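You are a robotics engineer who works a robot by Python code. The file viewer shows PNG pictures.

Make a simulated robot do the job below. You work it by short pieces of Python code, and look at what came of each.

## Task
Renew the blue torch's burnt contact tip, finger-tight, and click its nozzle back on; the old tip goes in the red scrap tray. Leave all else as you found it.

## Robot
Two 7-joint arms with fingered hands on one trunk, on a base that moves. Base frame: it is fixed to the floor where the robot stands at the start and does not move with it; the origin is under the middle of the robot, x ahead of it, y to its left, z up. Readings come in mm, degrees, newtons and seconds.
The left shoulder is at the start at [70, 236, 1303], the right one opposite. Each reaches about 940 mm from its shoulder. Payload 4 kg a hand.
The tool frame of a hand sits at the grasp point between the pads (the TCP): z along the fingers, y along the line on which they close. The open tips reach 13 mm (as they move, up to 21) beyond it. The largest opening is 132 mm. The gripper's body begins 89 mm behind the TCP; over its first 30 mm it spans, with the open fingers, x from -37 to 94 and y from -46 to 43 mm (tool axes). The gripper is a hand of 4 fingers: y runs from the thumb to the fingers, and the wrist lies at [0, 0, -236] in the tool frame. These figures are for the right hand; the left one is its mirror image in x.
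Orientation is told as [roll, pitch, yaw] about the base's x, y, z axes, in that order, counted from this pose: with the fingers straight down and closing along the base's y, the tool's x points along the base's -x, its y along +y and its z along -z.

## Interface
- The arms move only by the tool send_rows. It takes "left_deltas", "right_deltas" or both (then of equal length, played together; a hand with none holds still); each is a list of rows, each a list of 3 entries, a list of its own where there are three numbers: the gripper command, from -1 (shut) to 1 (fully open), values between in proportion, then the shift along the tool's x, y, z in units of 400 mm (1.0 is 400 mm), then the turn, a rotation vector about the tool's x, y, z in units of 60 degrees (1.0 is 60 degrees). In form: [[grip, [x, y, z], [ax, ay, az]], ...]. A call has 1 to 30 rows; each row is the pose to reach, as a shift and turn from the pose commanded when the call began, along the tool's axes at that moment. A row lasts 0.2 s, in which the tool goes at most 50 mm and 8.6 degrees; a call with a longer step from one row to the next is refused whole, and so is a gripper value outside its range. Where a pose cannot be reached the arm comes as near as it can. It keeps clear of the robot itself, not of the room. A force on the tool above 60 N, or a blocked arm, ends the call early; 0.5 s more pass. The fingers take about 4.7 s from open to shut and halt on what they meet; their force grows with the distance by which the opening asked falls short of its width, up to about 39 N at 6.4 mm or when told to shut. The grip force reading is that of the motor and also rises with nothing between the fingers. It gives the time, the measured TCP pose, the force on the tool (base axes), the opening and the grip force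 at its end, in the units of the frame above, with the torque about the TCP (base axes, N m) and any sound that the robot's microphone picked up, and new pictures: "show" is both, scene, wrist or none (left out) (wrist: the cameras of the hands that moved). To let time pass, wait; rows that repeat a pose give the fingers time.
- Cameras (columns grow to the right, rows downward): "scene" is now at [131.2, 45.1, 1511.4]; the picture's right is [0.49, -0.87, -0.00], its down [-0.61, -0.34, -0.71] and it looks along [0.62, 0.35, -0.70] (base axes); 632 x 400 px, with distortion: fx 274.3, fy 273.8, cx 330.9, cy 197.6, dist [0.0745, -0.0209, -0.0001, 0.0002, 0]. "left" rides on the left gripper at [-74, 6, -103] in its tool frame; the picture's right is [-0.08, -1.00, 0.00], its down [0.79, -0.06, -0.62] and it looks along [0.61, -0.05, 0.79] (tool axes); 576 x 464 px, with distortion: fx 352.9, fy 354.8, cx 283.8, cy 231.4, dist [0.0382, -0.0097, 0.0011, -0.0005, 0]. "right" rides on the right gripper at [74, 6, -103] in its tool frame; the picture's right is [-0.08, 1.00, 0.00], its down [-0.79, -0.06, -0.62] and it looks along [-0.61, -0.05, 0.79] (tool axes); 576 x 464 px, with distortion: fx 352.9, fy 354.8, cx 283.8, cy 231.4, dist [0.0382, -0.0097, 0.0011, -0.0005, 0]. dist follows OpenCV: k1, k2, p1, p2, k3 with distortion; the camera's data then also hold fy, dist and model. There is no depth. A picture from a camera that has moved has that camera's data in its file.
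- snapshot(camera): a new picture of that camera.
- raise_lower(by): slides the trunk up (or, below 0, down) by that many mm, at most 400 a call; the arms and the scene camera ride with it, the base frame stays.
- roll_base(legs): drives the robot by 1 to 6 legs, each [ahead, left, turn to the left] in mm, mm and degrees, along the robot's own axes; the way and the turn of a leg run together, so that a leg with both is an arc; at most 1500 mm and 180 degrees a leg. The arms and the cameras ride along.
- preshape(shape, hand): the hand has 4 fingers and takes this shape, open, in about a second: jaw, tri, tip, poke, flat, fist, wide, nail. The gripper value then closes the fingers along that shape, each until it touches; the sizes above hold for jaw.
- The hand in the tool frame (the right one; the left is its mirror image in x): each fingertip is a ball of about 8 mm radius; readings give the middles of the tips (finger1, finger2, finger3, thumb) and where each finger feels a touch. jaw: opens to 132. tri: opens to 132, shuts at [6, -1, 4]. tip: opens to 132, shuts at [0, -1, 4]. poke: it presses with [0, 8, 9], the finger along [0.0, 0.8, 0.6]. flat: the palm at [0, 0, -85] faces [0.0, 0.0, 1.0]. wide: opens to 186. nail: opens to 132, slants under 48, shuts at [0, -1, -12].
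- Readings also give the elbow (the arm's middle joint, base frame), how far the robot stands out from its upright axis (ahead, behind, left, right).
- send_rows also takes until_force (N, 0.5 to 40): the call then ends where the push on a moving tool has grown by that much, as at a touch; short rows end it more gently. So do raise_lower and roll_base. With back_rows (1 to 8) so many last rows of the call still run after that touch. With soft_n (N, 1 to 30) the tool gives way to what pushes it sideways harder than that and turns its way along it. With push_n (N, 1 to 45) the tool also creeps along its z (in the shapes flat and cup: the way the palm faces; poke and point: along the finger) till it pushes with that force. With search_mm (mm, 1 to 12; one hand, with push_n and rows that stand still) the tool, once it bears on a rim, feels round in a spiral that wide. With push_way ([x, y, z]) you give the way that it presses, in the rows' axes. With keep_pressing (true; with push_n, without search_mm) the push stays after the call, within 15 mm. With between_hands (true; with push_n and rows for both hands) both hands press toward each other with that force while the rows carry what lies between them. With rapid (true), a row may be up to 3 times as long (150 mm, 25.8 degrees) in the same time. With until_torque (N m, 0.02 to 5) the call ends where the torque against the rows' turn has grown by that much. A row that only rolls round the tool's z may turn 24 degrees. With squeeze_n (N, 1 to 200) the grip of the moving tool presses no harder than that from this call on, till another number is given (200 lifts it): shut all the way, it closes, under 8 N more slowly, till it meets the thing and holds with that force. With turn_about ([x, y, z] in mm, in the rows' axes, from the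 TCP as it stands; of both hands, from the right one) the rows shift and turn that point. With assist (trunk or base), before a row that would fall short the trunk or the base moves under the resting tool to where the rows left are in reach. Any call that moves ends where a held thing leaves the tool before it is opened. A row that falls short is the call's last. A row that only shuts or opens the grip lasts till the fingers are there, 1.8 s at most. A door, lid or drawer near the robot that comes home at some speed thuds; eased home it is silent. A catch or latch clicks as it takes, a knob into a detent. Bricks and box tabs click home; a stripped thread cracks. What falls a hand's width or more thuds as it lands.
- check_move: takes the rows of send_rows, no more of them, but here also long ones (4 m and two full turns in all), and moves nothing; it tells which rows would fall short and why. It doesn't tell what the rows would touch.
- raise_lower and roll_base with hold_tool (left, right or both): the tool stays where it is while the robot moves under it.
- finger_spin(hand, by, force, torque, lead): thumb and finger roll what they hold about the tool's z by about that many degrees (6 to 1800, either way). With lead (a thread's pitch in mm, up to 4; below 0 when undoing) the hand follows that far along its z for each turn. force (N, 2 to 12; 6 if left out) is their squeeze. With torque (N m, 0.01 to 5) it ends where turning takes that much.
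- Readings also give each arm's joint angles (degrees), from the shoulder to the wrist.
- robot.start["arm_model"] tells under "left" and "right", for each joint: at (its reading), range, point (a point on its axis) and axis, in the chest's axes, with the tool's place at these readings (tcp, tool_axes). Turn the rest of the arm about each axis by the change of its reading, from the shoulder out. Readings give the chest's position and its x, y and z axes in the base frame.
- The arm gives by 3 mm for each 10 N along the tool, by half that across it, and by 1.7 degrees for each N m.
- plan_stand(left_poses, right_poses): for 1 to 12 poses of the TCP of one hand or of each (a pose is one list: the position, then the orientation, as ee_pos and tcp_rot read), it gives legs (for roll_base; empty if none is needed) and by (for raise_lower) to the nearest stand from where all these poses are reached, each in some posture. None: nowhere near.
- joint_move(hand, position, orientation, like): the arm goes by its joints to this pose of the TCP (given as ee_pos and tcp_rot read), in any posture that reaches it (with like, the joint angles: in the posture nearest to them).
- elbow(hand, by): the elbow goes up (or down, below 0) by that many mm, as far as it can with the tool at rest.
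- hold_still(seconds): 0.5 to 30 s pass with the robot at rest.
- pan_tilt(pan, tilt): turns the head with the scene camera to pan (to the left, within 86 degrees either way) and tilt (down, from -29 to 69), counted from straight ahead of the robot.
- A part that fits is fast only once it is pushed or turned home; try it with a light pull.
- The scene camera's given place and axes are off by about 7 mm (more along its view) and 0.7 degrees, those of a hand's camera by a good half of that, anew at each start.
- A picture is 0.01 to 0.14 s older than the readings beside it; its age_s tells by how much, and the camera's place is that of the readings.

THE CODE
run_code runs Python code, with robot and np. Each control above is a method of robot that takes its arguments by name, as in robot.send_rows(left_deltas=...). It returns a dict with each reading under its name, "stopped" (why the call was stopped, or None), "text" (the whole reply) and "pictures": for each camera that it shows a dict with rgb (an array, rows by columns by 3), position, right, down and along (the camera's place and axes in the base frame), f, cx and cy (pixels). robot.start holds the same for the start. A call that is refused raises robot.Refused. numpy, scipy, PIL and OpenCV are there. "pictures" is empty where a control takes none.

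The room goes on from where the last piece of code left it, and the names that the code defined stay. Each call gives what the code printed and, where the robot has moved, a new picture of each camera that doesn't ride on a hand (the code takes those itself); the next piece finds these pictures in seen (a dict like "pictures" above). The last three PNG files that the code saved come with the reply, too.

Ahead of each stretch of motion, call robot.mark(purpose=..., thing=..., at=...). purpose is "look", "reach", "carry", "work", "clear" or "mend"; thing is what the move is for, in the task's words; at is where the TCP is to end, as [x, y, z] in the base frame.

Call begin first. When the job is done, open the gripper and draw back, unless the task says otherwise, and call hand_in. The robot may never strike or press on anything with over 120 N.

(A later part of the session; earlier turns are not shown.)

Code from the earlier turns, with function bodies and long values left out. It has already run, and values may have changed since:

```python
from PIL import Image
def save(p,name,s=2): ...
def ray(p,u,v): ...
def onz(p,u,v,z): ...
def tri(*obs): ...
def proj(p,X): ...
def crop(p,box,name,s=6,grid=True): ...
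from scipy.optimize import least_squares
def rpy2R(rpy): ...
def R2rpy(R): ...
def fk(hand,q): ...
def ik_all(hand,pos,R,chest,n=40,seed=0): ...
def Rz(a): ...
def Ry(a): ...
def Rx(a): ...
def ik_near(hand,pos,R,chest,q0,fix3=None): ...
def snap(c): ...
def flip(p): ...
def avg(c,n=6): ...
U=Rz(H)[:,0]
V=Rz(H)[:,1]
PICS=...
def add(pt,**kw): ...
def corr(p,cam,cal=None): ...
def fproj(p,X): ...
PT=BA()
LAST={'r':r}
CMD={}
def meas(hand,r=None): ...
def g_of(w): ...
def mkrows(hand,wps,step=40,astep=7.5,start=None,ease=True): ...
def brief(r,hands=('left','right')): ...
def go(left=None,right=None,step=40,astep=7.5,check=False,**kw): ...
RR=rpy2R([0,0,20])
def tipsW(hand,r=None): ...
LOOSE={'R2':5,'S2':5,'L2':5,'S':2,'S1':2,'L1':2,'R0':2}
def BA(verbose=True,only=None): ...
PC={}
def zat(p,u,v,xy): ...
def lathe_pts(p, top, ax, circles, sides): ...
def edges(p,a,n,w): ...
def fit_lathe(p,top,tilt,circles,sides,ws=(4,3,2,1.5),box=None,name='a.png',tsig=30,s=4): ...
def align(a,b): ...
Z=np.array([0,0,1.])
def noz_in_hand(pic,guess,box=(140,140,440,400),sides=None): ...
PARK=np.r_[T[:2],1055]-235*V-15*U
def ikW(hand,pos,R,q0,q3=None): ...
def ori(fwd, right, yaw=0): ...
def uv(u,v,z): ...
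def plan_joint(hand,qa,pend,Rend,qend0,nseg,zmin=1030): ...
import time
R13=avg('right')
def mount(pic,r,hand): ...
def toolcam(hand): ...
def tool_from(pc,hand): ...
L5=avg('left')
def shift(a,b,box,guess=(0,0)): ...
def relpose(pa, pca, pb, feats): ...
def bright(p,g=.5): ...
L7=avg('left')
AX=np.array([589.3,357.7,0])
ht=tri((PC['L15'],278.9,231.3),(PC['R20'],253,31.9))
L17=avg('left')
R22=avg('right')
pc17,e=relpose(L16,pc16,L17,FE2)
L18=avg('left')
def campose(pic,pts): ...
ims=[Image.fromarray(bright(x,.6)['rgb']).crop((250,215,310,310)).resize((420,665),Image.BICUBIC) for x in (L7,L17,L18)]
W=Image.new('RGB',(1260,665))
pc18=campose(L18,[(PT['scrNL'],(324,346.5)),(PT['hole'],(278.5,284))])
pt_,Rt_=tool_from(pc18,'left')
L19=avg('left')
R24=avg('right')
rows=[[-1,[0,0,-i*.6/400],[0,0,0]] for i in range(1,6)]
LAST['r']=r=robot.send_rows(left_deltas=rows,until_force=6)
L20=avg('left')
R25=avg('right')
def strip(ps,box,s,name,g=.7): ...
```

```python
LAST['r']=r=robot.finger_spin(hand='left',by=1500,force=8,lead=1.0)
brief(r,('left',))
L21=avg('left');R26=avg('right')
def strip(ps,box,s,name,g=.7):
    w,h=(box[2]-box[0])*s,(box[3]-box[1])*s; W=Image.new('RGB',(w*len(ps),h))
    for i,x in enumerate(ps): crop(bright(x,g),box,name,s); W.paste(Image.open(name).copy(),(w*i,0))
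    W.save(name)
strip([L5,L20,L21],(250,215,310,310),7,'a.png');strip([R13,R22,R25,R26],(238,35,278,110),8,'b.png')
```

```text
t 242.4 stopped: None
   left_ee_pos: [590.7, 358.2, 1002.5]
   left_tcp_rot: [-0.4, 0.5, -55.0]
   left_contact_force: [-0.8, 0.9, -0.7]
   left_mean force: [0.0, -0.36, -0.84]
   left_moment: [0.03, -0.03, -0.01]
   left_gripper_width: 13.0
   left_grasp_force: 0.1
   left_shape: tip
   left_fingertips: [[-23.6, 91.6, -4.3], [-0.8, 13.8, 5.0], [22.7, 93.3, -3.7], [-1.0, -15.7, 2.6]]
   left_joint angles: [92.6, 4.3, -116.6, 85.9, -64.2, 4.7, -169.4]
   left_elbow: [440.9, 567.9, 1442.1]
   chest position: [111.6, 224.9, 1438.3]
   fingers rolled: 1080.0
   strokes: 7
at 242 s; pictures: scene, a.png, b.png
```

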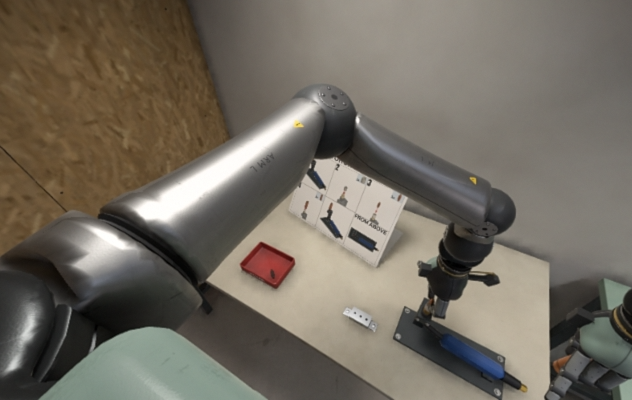

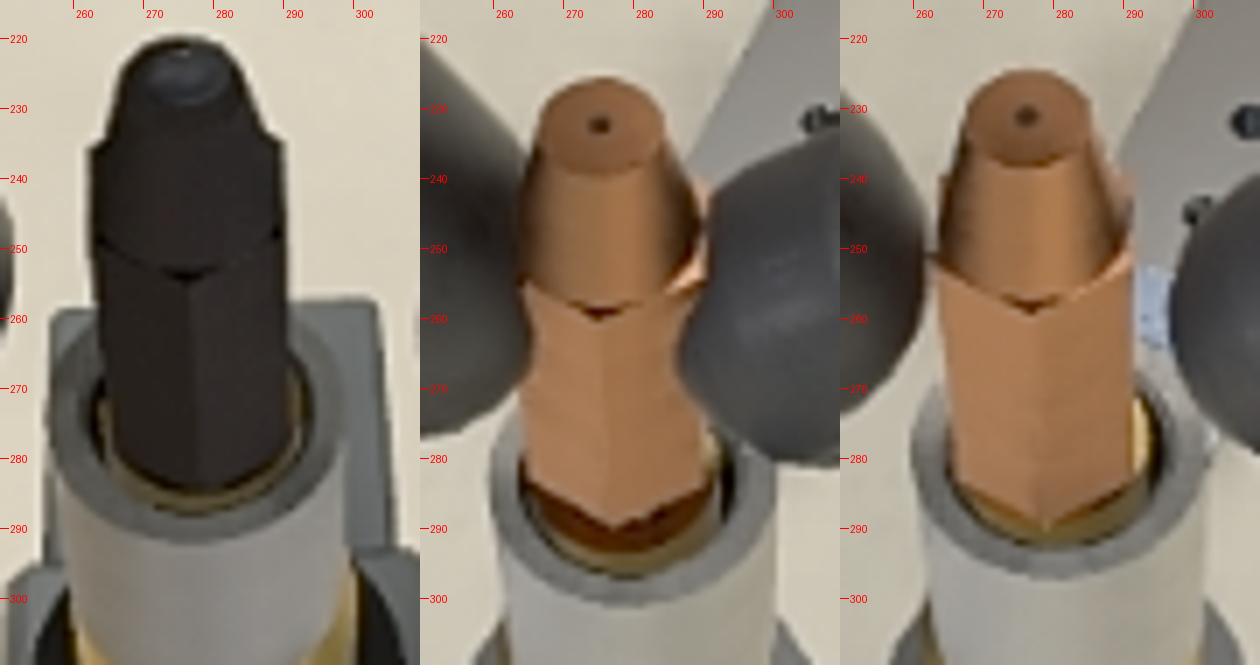

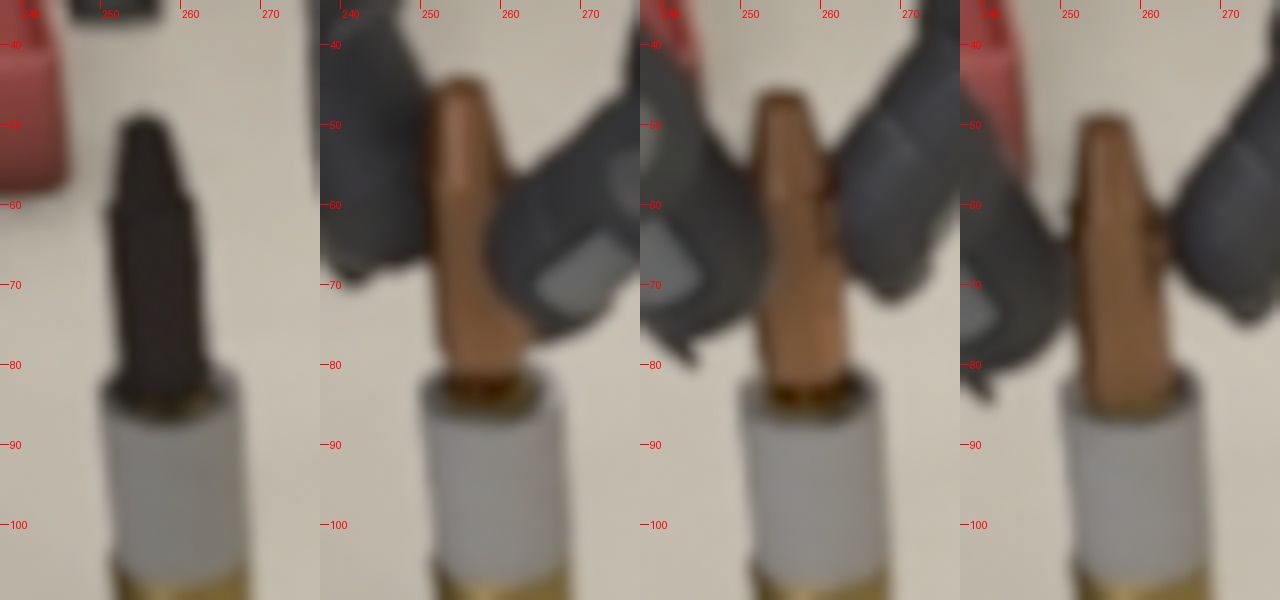

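```python
rows=[[g_of(18),[0,0,0],[0,0,0]]]+[[g_of(18),[0,0,0],[0,0,-i*24/60]] for i in range(1,11)]
rows+=[[-1,[0,0,0],[0,0,-240/60]]]*2
LAST['r']=r=robot.send_rows(left_deltas=rows[:-2],turn_about=[0,-0.8,0]); brief(r,('left',))
L22=avg('left');R27=avg('right')
crop(L22,(190,190,390,400),'b.png',5);crop(R27,(205,10,315,150),'a.png',6)
```

```text
t 245.3 stopped: None
   left_ee_pos: [590.3, 356.9, 1002.4]
   left_tcp_rot: [-0.2, -0.4, -175.0]
   left_contact_force: [0.1, -0.1, 0.3]
   left_moment: [0.03, -0.01, 0.03]
   left_gripper_width: 19.1
   left_grasp_force: 0.1
   left_shape: tip
   left_fingertips: [[-23.4, 102.0, -12.6], [0.4, 16.6, 5.6], [22.2, 102.6, -11.9], [0.0, -19.5, 3.4]]
   left_joint angles: [85.9, 6.7, -106.3, 84.2, -73.2, -2.3, 66.4]
   left_elbow: [434.1, 579.5, 1404.5]
   left joints allow a turn about the tool's z of: [260.0, -110.0]
   chest position: [111.2, 224.1, 1436.1]
at 245 s; pictures: scene, b.png, a.png
```

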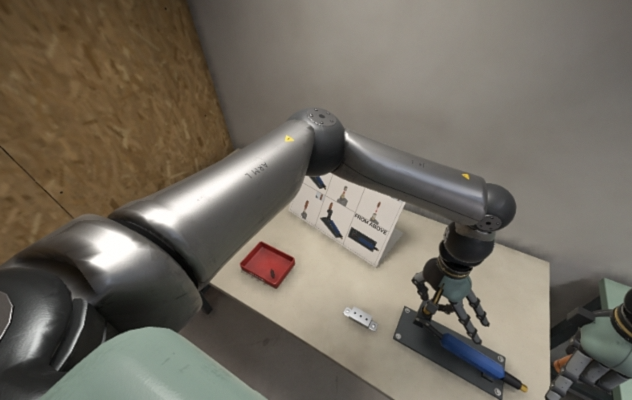

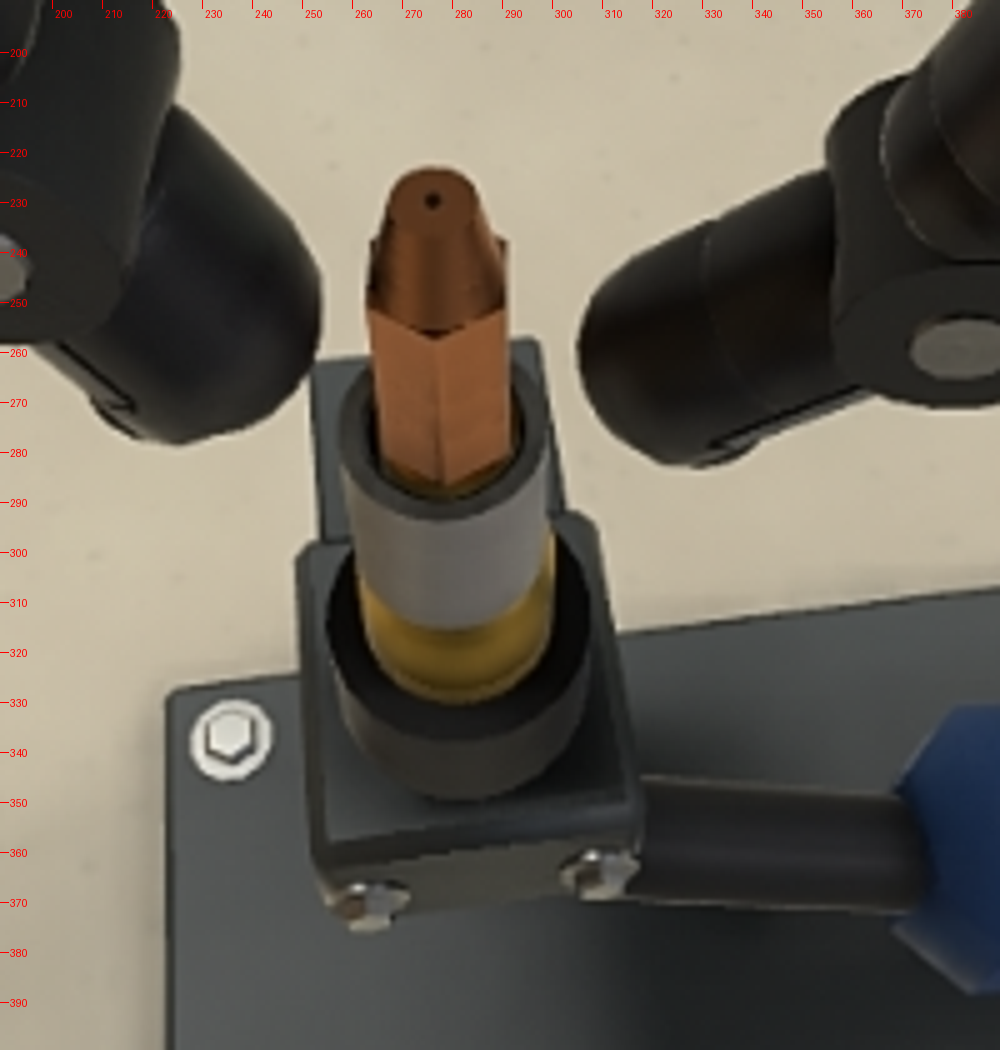

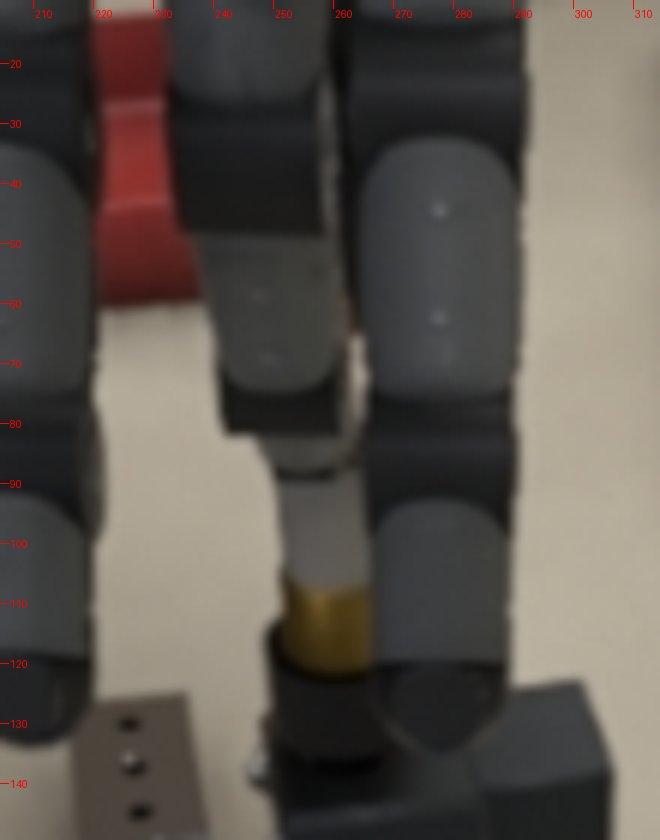

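```python
LAST['r']=r=robot.send_rows(left_deltas=[[-1,[0,0,0],[0,0,0]]]*2,squeeze_n=12); brief(r,('left',))
L23=avg('left',3)
rows=[[-1,[0,0,i*8/360/400],[0,0,i*8/60]] for i in range(1,31)]
LAST['r']=r=robot.send_rows(left_deltas=rows,until_torque=0.08,turn_about=[0,-0.8,0]); brief(r,('left',))
L24=avg('left');R28=avg('right')
strip([L22,L23,L24],(250,215,310,310),7,'a.png');strip([R13,R25,R26,R28],(238,35,278,110),8,'b.png')
```

```text
t 247.0 stopped: None
   left_ee_pos: [590.4, 356.8, 1001.9]
   left_tcp_rot: [-0.2, -0.4, -175.1]
   left_contact_force: [0.0, -0.8, 0.0]
   left_mean force: [0.09, -0.14, 0.04]
   left_moment: [-0.03, 0.01, 0.02]
   left_gripper_width: 7.4
   left_grasp_force: 11.7
   left_shape: tip
   left_fingertips: [[-23.6, 88.7, -1.3], [-0.1, 8.7, 4.7], [23.4, 87.5, -2.0], [0.1, -12.8, 3.2]]
   left_touch: [-, [-0.3, 3.9, 4.7], -, [-0.1, -5.5, 3.8]]
   left_joint angles: [85.9, 6.7, -106.3, 84.2, -73.1, -2.3, 66.2]
   left_elbow: [434.1, 579.5, 1404.5]
   left joints allow a turn about the tool's z of: [260.0, -110.0]
   chest position: [111.4, 223.9, 1436.1]
t 249.8 stopped: stopped in row 11 (left hand): the torque grew by the amount asked; the commanded pose is now the measured one
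   left_ee_pos: [589.4, 357.1, 1002.8]
   left_tcp_rot: [0.4, -0.5, 104.5]
   left_contact_force: [-1.3, 2.4, -0.4]
   left_moment: [0.0, 0.02, 0.08]
   left_gripper_width: 7.5
   left_grasp_force: 11.7
   left_shape: tip
   left_fingertips: [[-23.0, 78.1, 3.0], [-0.1, 9.5, 4.5], [23.1, 77.8, 4.0], [0.1, -12.8, 3.2]]
   left_touch: [-, [-1.3, 5.2, 5.4], -, [1.1, -6.4, 2.9]]
   left_joint angles: [94.2, 3.4, -118.8, 86.6, -62.2, 5.9, -8.3]
   left_elbow: [444.6, 562.2, 1447.3]
   left joints allow a turn about the tool's z of: [180.0, -190.0]
   chest position: [111.9, 225.0, 1436.6]
   stopped in row 11 (left hand): the torque grew by the amount asked; the commanded pose is now the measured one
at 250 s; pictures: scene, a.png, b.png
```

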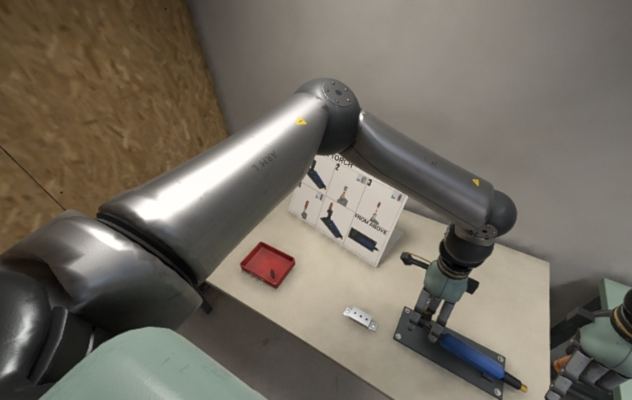

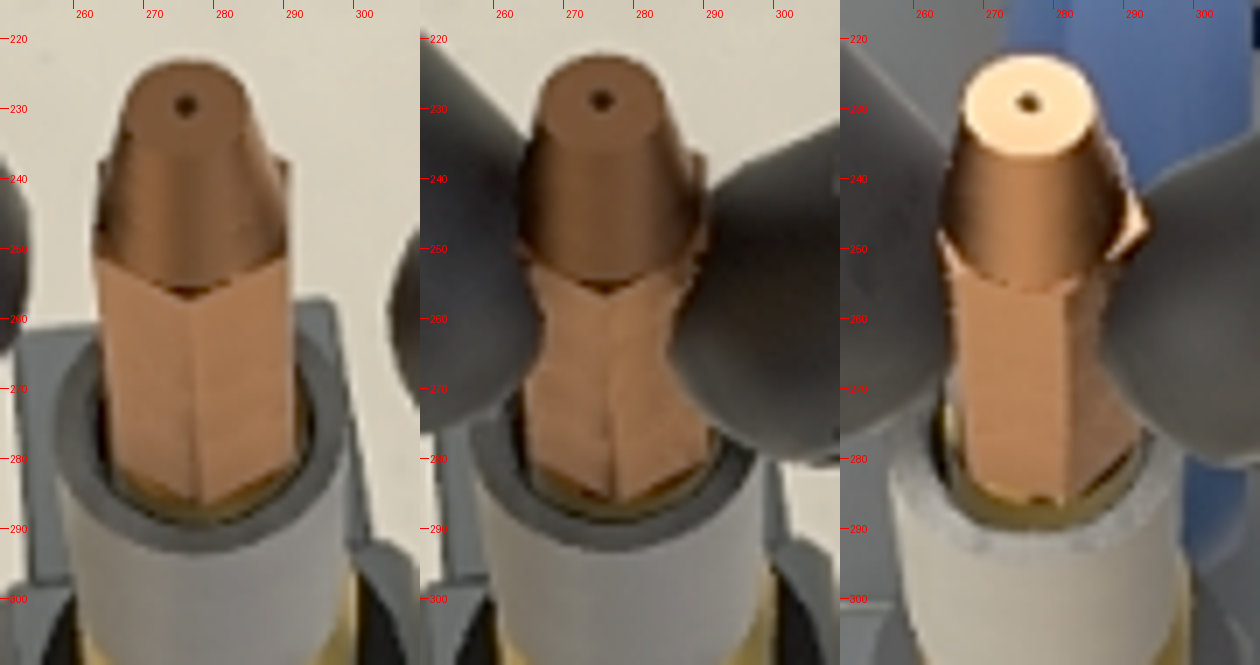

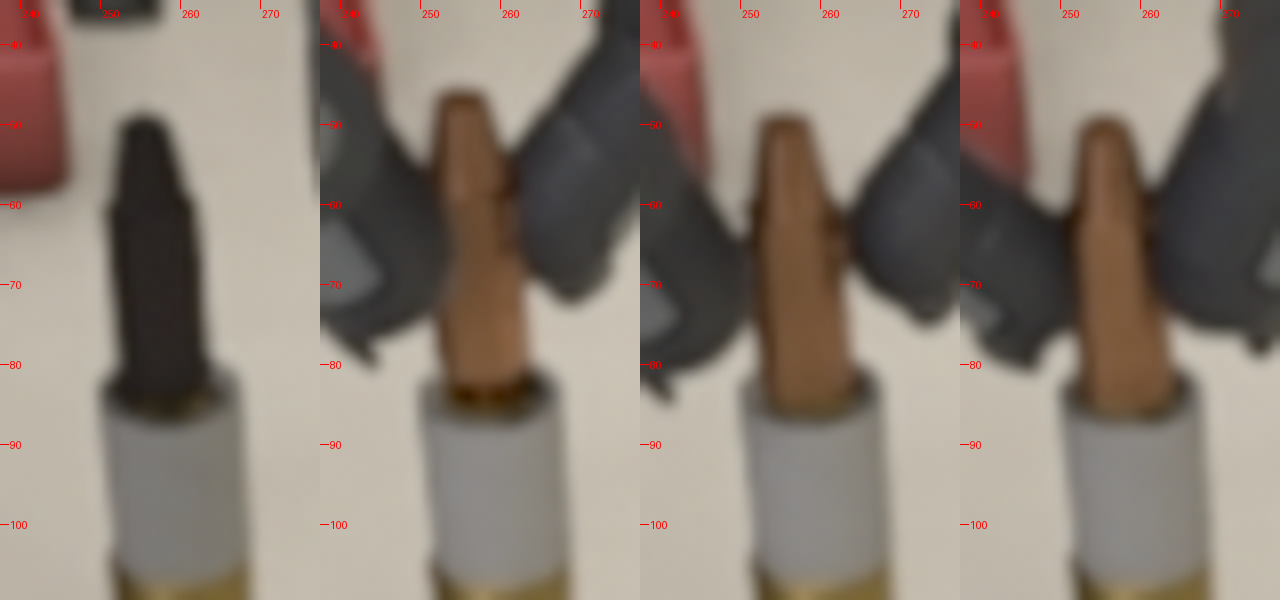

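```python
rows=[[-1,[0,0,0],[0,0,i*4/60]] for i in range(1,4)]
LAST['r']=r=robot.send_rows(left_deltas=rows,turn_about=[0,-0.8,0],until_torque=0.1); brief(r,('left',))
L25=avg('left');R29=avg('right')
strip([L23,L24,L25],(250,215,310,310),7,'a.png');strip([R13,R26,R28,R29],(238,35,278,110),8,'b.png')
```

```text
t 250.7 stopped: None
   left_ee_pos: [589.5, 360.3, 1001.6]
   left_tcp_rot: [0.4, -0.7, 92.5]
   left_contact_force: [-1.2, 5.9, 0.1]
   left_moment: [-0.01, 0.03, 0.02]
   left_gripper_width: 7.4
   left_grasp_force: 12.0
   left_shape: tip
   left_fingertips: [[-23.0, 78.1, 3.0], [-0.1, 9.5, 4.5], [23.1, 77.8, 4.0], [0.1, -12.8, 3.2]]
   left_touch: [-, [2.2, 5.4, 4.7], -, [1.6, -5.8, 3.4]]
   left_joint angles: [95.4, 2.7, -120.7, 86.9, -60.6, 7.0, -19.3]
   left_elbow: [442.2, 557.2, 1454.1]
   left joints allow a turn about the tool's z of: [170.0, -200.0]
   chest position: [109.8, 227.7, 1436.5]
at 251 s; pictures: scene, a.png, b.png
```

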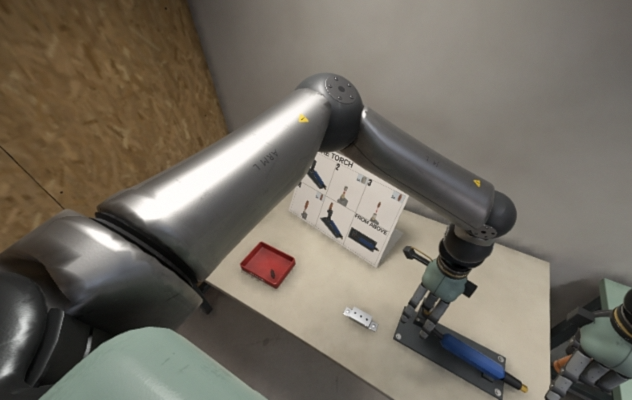

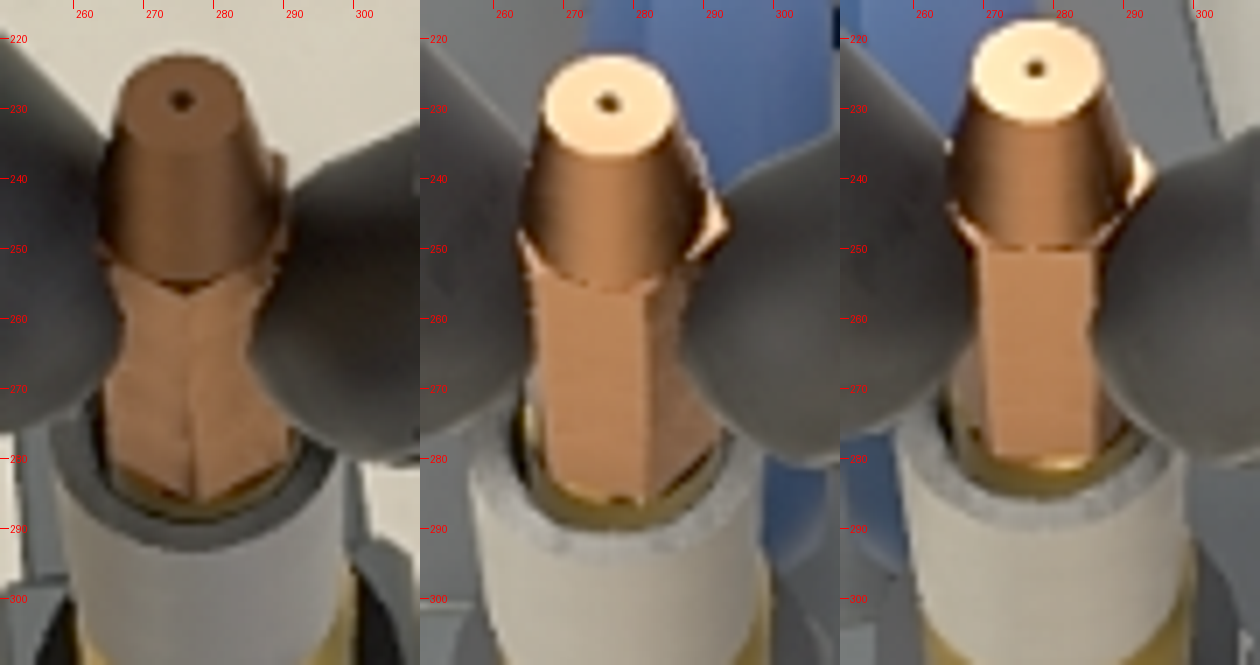

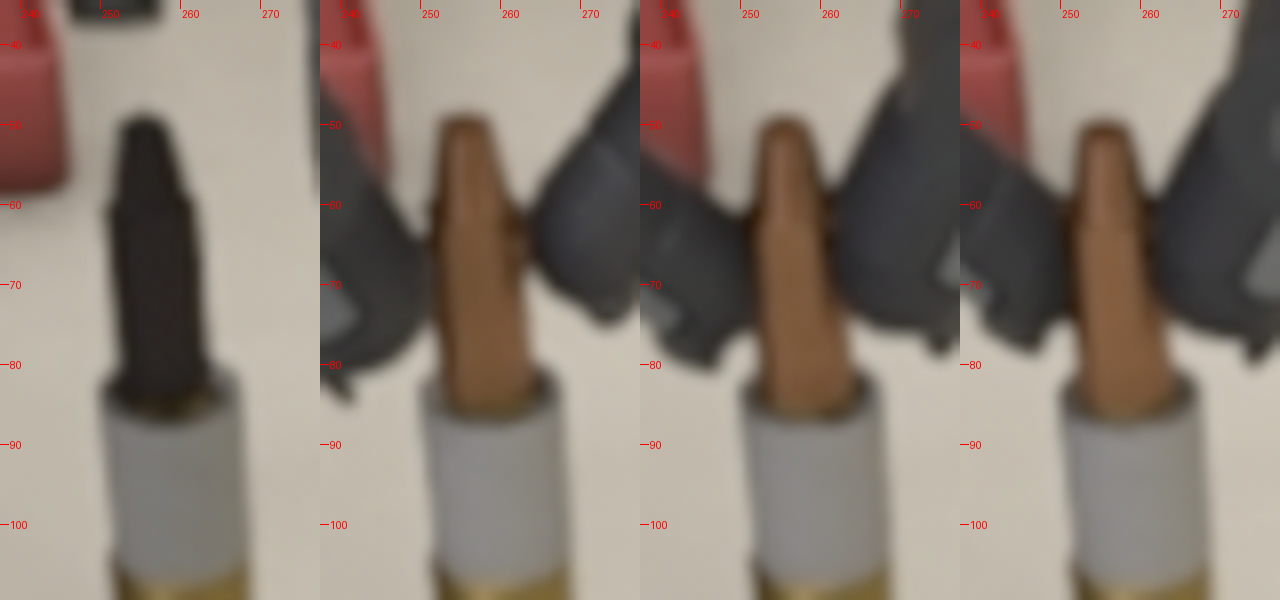

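```python
CMD.pop('left',None); p,R=meas('left')
LP=uv(600,500,1070)
robot.mark(purpose='clear',thing='new contact tip',at=LP.tolist())
r=go(left=[(p,None,g_of(26)),(p+45*Z,None,g_of(26),15),(p+60*Z+130*V-20*U,rpy2R([0,0,120]),g_of(26),40)])
R30=avg('right');crop(R30,(205,10,355,365),'a.png',3)
if not r['stopped']:
    pu=AX-7.2*RR[:,0]+1.0*RR[:,1]
    robot.mark(purpose='carry',thing='nozzle of the blue torch',at=(pu+990*Z).tolist())
    m=PARK+(pu+1080*Z-PARK)*.75; m[2]=1080
    wl=[(LP,rpy2R([0,0,165]),g_of(26),36)]; wr=[(m,rpy2R([0,0,38]),-1),(pu+1074*Z,RR,-1,20),(pu+1066*Z,RR,-1,4)]
    go(left=wl,right=wr,check=True,astep=8)
    r=go(left=wl,right=wr,astep=8)
    time.sleep(1)
    R31=avg('right');NH=noz_in_hand(R31,(np.array([7.3,.9,-27.4]),np.array([.008,.033,-1.])),box=(140,140,440,440))
    crop(R30,(205,10,315,150),'b.png',6)
```

```text
t 254.4 stopped: None
   left_ee_pos: [532.3, 478.6, 1061.2]
   left_tcp_rot: [0.2, 0.4, 120.4]
   left_contact_force: [-0.7, -0.3, -0.2]
   left_moment: [-0.01, -0.02, 0.02]
   left_gripper_width: 28.0
   left_grasp_force: 0.0
   left_shape: tip
   left_fingertips: [[-22.8, 97.7, -7.8], [-0.5, 21.9, 4.6], [23.1, 102.6, -12.2], [0.5, -23.0, 3.3]]
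   left_joint angles: [101.7, 27.3, -117.1, 108.6, -65.8, 3.1, 3.5]
   left_elbow: [374.9, 688.8, 1490.1]
   left joints allow a turn about the tool's z of: [180.0, -170.0]
   chest position: [109.5, 227.3, 1436.6]
13 every row is in reach
left fingertips at the last pose, as now bent (base frame): [[384.0, 559.0, 1077.0], [425.0, 627.0, 1063.0], [427.0, 542.0, 1081.0], [437.0, 670.0, 1065.0]]
right fingertips at the last pose, as now bent (base frame): [[574.0, 357.0, 1060.0], [591.0, 377.0, 1059.0], [589.0, 452.0, 1064.0], [603.0, 344.0, 1062.0]]
t 258.1 stopped: None
   left_ee_pos: [432.0, 649.0, 1069.0]
   left_tcp_rot: [0.5, 0.3, 165.3]
   left_contact_force: [-0.1, -0.1, -0.2]
   left_moment: [0.01, 0.01, -0.02]
   left_gripper_width: 28.0
   left_grasp_force: 0.1
   left_shape: tip
   left_fingertips: [[-22.8, 99.9, -10.6], [-0.5, 21.9, 4.6], [23.1, 102.6, -12.2], [0.5, -23.0, 3.3]]
   left_joint angles: [106.7, 60.4, -122.1, 120.3, -70.4, -1.5, 26.2]
   left_elbow: [208.4, 802.3, 1480.0]
   right_ee_pos: [596.5, 360.2, 1065.4]
   right_tcp_rot: [-0.2, 0.1, 20.0]
   right_contact_force: [0.8, -0.4, -1.2]
   right_moment: [0.05, 0.01, -0.02]
   right_gripper_width: 13.4
   right_grasp_force: 15.1
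   right_shape: tri
   right_fingertips: [[22.6, 3.7, 4.0], [0.0, 15.8, 5.0], [-22.8, 86.9, -0.8], [-0.1, -18.7, 2.8]]
   right_touch: [[17.0, 1.7, 4.1], [1.2, 11.4, 5.0], -, [2.0, -11.5, 2.1]]
   right_joint angles: [99.4, 8.4, -113.7, 91.7, -67.6, 8.4, 79.3]
   right_elbow: [576.4, 94.6, 1480.3]
   left joints allow a turn about the tool's z of: [200.0, -140.0]
   right joints allow a turn about the tool's z of: [100.0, -270.0]
   chest position: [110.7, 228.1, 1437.4]
top [ 589.4  358.  1093.9] tilt [-1.1 -0.1] bottom [ 590.7  358.1 1023.9] err 0.29
in tool [  7.5   0.3 -28.5] [1.1 0.1]
at 258 s; pictures: scene, a.png, b.png
```

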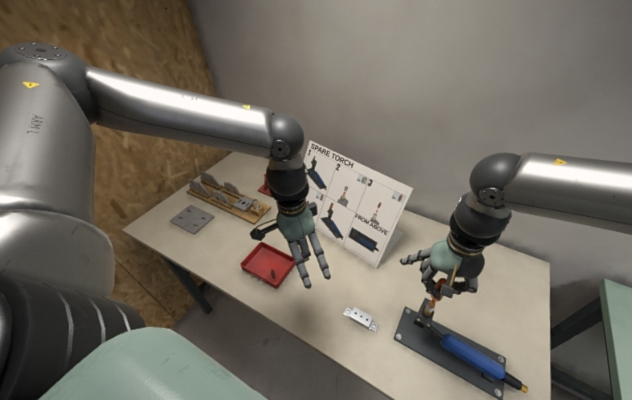

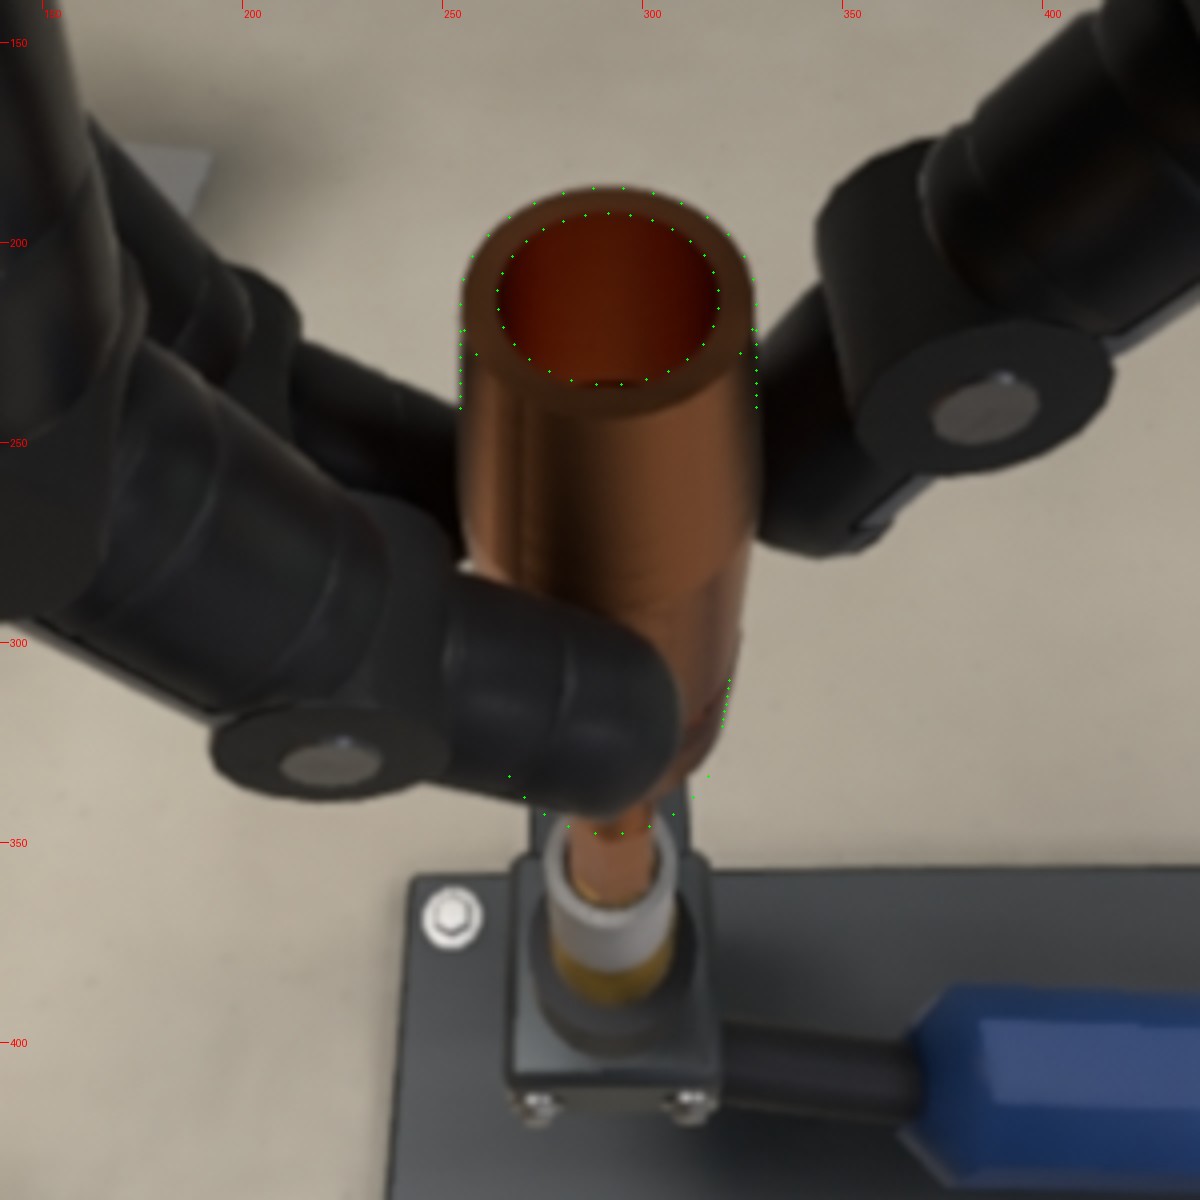

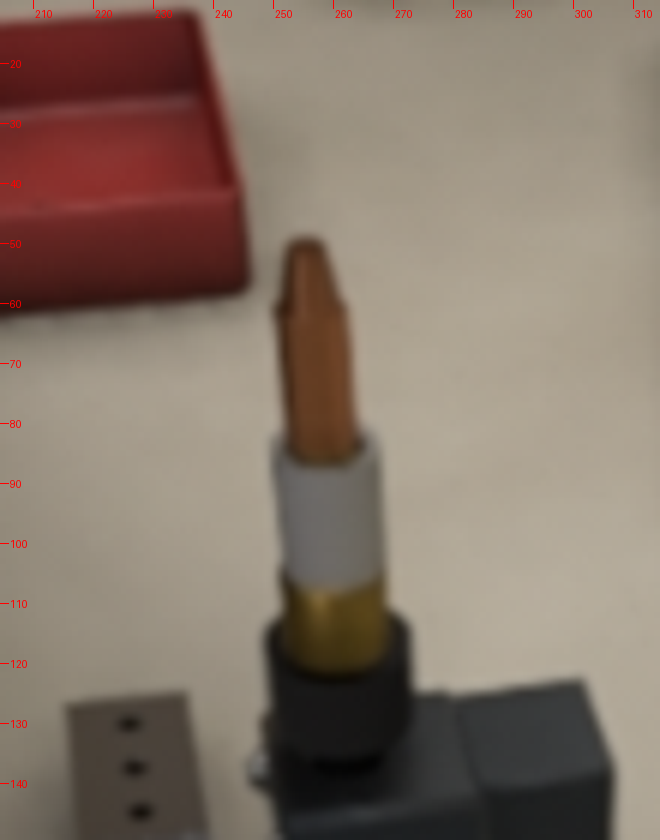

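```python
PICS['R31']=(R31,'right');LOOSE['R31']=1.6
add('scrFL',R31=(252.6,368.8));add('sleevetop',R31=(292,356));add('clL',R31=(274.5,416.5,1.5));add('clR',R31=(312,416,1.5))
BA(only=['sleevetop'])
pcr=PC['R31'];pt_,Rt_=tool_from(pcr,'right');print(pt_)
NC2=[(0,10,60,300),(0,7.5,-180,168),(70,12,35,75)]
for t0 in (2,5,8):
    a0=Rt_@np.array([np.radians(t0),0,-1]);tp=pt_+Rt_@np.array([7.3+np.radians(t0)*32,0,-27.5])
    top,ax,e=fit_lathe(pcr,tp,np.degrees(a0[:2]/a0[2]),NC2,[(3,10.25,12,11.0),(50,12,66,12,1)],ws=(4,3,2,1.5,1.5),box=(220,170,370,380),s=6)
    print(t0,top.round(1),np.degrees(ax[:2]).round(1),(top-70*ax).round(1),round(e,2),(Rt_.T@(top-pt_)).round(1),np.degrees((Rt_.T@ax)[:2]).round(1))
L26=avg('left');save(L26,'left.png');print(fproj(corr(L26,'left'),np.array([top,top-70*ax])))
```

```text
known TL [-4.1 -2.3]
scene [-5.88  4.74 10.45 -0.49 -0.26 -0.12] [2.58 2.2  2.21 0.17 0.18 0.16]
left [ 4.25 -0.82  2.03  0.1  -0.06  0.03] [0.42 0.4  0.94 0.12 0.12 0.13]
right [ 0.76 -1.18  2.69  0.28 -0.23 -0.02] [0.42 0.42 0.83 0.1  0.1  0.12]
sleevetop [589.5 358.  983.4] [0.4 0.4 0.7]
cost 43.94677060246872
[ 597.53095132  360.93354145 1064.17268961]
2 [ 589.6  358.5 1093.5] [-3.2 -0.1] [ 593.5  358.6 1023.6] 0.26 [  8.3   0.4 -29.3] [3.1 0.9]
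5 [ 586.8  357.6 1094.1] [-5.2 -0.9] [ 593.1  358.7 1024.4] 0.73 [ 11.3   0.4 -29.9] [5.2 0.7]
8 [ 585.   357.2 1094.7] [-6.7 -1.3] [ 593.2  358.7 1025.2] 0.73 [ 13.1   0.7 -30.5] [6.8 1. ]
[[692.12338795 -37.29617362]
 [603.37468361  65.66508639]]
at 258 s; pictures: a.png, left.png
```

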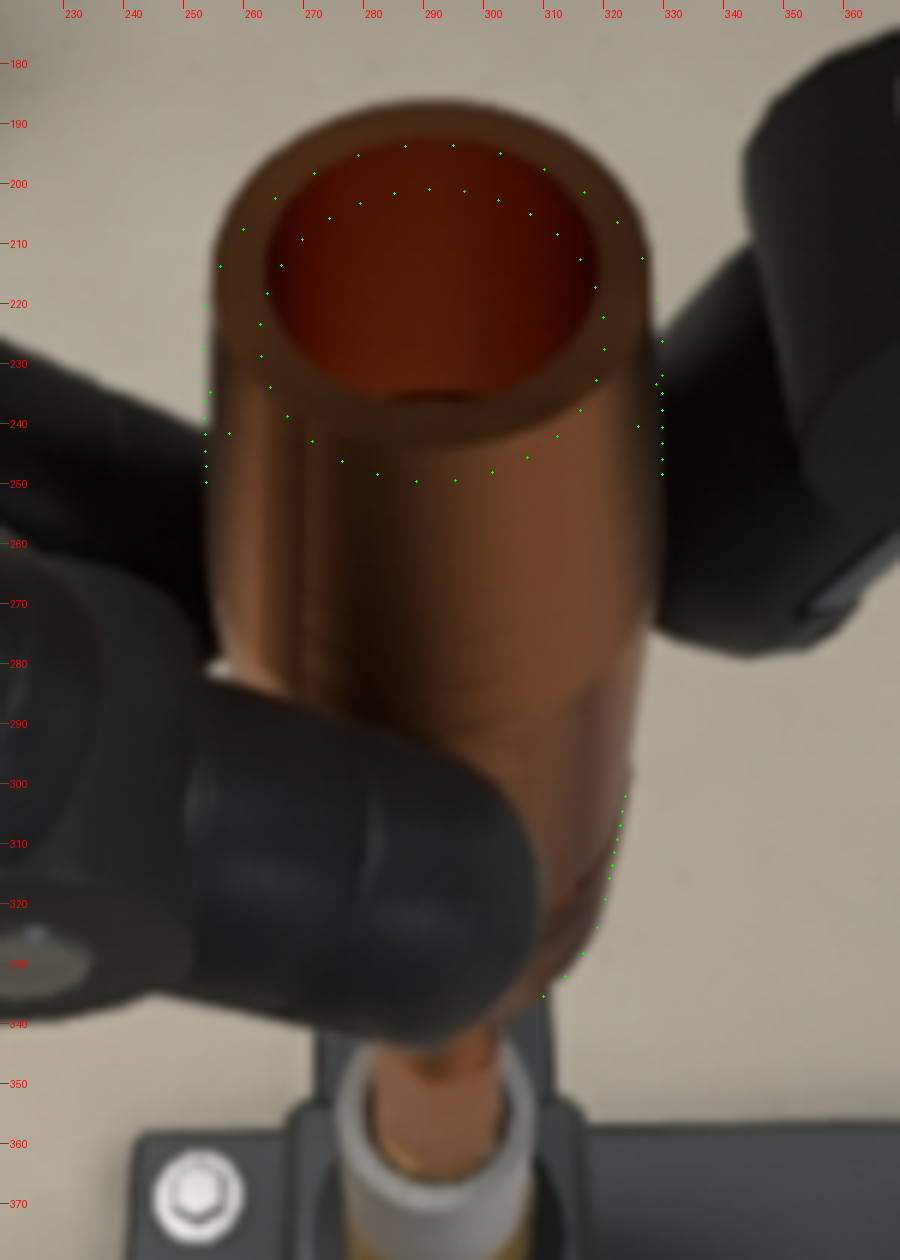

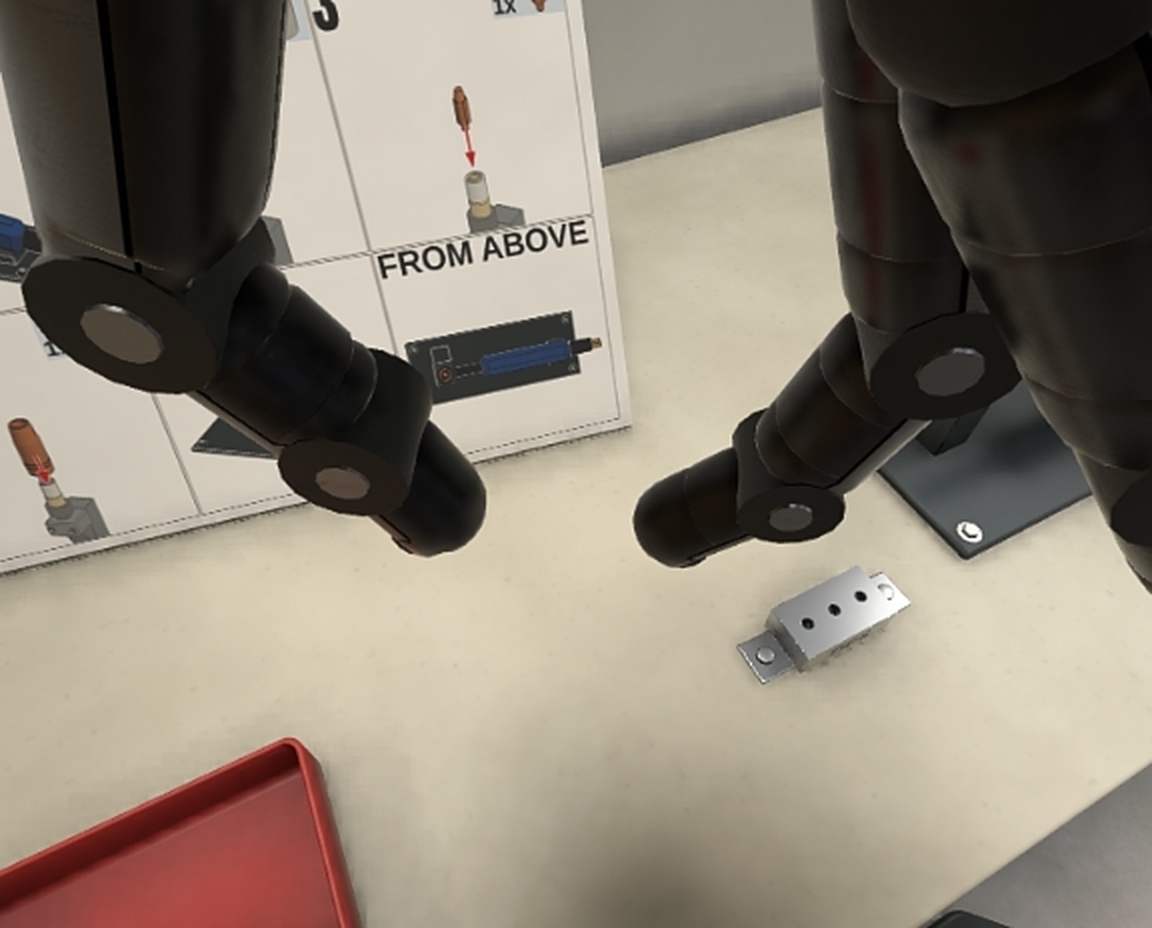

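```python
AX=np.array([589.3,357.55,0])
nt=np.array([8.8,.4,-28.8]); na=np.array([np.radians(3.1),np.radians(.9),-1]); na/=np.linalg.norm(na); nb=nt-70*na
RN=align(Rt_@na,Z)@Rt_
def tcp_for(zb): return AX+zb*Z-RN@nb
CMD['right']=(pt_,Rt_)
print(tcp_for(989),R2rpy(RN))
r=go(right=[(tcp_for(1017),RN,-1,4),(tcp_for(995),RN,-1,7),(tcp_for(989),RN,-1,3)],astep=1.7,until_force=5)
R32=avg('right')
def campose(pic,pts,cam='left'):
    q0=corr(pic,cam); Xs=np.array([p[0] for p in pts]); uvs=np.array([p[1] for p in pts])
    s=least_squares(lambda e: np.r_[((fproj(corr(q0,None,e),Xs)-uvs)/.4).ravel(),e/np.array([.9,.9,.9,.1,.1,.1])],np.zeros(6))
    return corr(q0,None,s.x)
def nozfit(pcr,box=(220,170,370,420)):
    pt_,Rt_=tool_from(pcr,'right'); a0=Rt_@na
    top,ax,e=fit_lathe(pcr,pt_+Rt_@nt,np.degrees(a0[:2]/a0[2]),NC2,[(3,10.25,12,11.0),(50,12,66,12,1)],ws=(4,3,2,1.5,1.5),box=box,s=5)
    print('tcp',pt_.round(1),'top',top.round(1),'tilt',np.degrees(ax[:2]).round(1),'bottom',(top-70*ax).round(1),round(e,2),(Rt_.T@(top-pt_)).round(1),np.degrees((Rt_.T@ax)[:2]).round(1),'by grip',(pt_+Rt_@nb).round(1))
nozfit(corr(R32,'right'))
```

```text
[ 596.06928604  360.09266492 1029.76405195] [ 0.90109619  3.0970593  20.17247118]
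t 260.3 stopped: None
   right_ee_pos: [594.9, 360.7, 1029.7]
   right_tcp_rot: [0.8, 2.9, 20.1]
   right_contact_force: [-0.9, 0.3, -1.4]
   right_moment: [0.0, -0.01, 0.02]
   right_gripper_width: 13.4
   right_grasp_force: 15.2
   right_shape: tri
   right_fingertips: [[22.6, 3.7, 4.0], [0.0, 15.8, 5.0], [-22.8, 86.9, -0.8], [-0.1, -18.7, 2.8]]
   right_touch: [[17.5, 2.0, 4.5], [0.2, 10.7, 4.6], -, [1.6, -12.0, 2.8]]
   right_joint angles: [95.3, 7.7, -115.1, 87.2, -65.7, 9.2, 76.0]
   right_elbow: [579.5, 97.1, 1455.3]
   right joints allow a turn about the tool's z of: [100.0, -260.0]
   chest position: [110.7, 228.3, 1437.4]
tcp [ 595.8  359.1 1030.4] top [ 589.4  356.7 1060.2] tilt [0.6 0.2] bottom [588.7 356.5 990.2] 0.13 [  8.3   0.4 -29.4] [2.4 0.8] by grip [589.1 356.6 989.6]
at 260 s; pictures: scene, a.png
```

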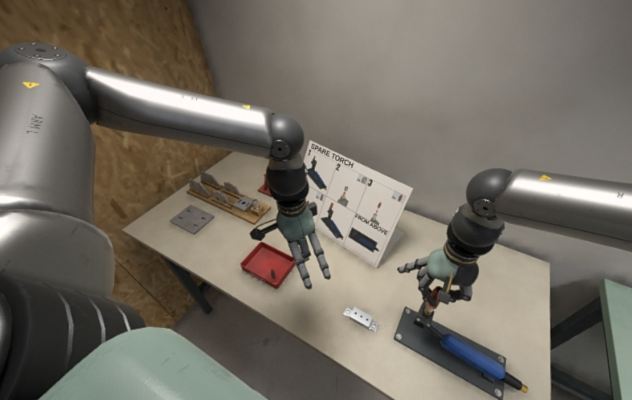

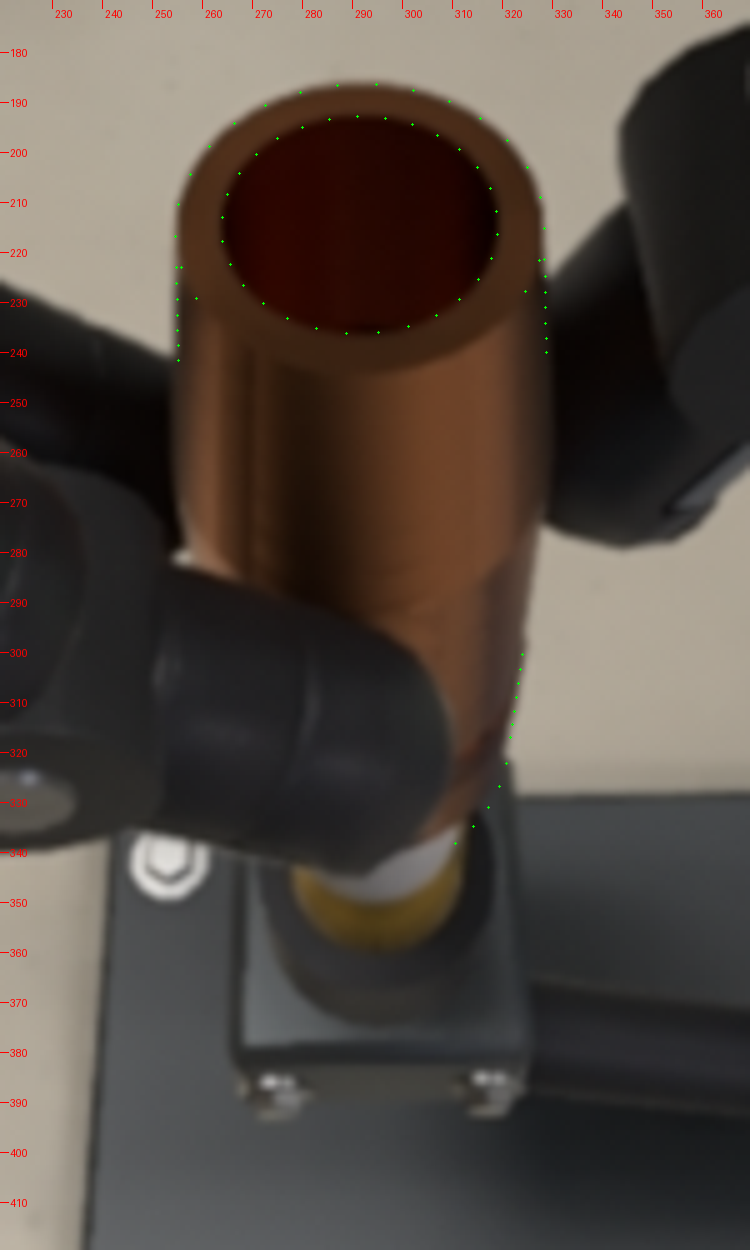

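```python
pc32=campose(R32,[(PT['scrFL'],(253.2,341.3)),(PT['clL'],(275.5,388.8)),(PT['clR'],(318.8,388.2))],'right')
p_,R__=tool_from(pc32,'right'); b=p_+R__@nb; print(p_,b)
dxy=np.clip((AX-b)*[.7,.7,0],-1.5,1.5); print(dxy)
robot.mark(purpose='work',thing='nozzle of the blue torch',at=tcp_for(949).tolist())
r=go(right=[(tcp_for(986)+dxy,RN,-1,3),(tcp_for(978)+dxy,RN,-1,2),(tcp_for(950)+dxy,RN,-1,2.8)],until_force=6)
R33=avg('right');nozfit(corr(R33,'right'))
```

```text
[ 595.46525455  360.7450935  1029.59708785] [588.76620993 358.20838815 988.81961746]
[ 0.37365305 -0.46087171 -0.        ]
t 264.2 stopped: stopped in row 16 (right hand): the force on the tool changed by as much as was asked; the commanded pose now lies on the row's line, as far along as the tool got
   right_ee_pos: [596.2, 359.5, 995.5]
   right_tcp_rot: [0.8, 3.1, 20.1]
   right_contact_force: [0.5, 0.2, -2.0]
   right_moment: [0.01, 0.02, 0.01]
   right_gripper_width: 13.6
   right_grasp_force: 14.9
   right_shape: tri
   right_fingertips: [[22.4, 3.1, 4.7], [-1.2, 16.5, 4.4], [-22.8, 86.9, -0.8], [-0.1, -17.8, 1.9]]
   right_touch: [[17.4, 1.5, 4.1], [1.4, 11.8, 4.6], -, [2.1, -10.7, 3.0]]
   right_joint angles: [91.6, 6.8, -116.7, 84.2, -63.7, 7.1, 74.2]
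   right_elbow: [579.5, 103.1, 1431.9]
   right joints allow a turn about the tool's z of: [100.0, -260.0]
   chest position: [110.6, 228.5, 1437.3]
   stopped in row 16 (right hand): the force on the tool changed by as much as was asked; the commanded pose now lies on the row's line, as far along as the tool got
tcp [595.8 360.  994.9] top [ 589.3  359.  1024.8] tilt [-0.3  1.9] bottom [589.7 356.6 954.8] 0.22 [  8.    1.7 -29.4] [2.6 2.7] by grip [589.1 357.5 954.1]
at 264 s; pictures: scene, a.png
```

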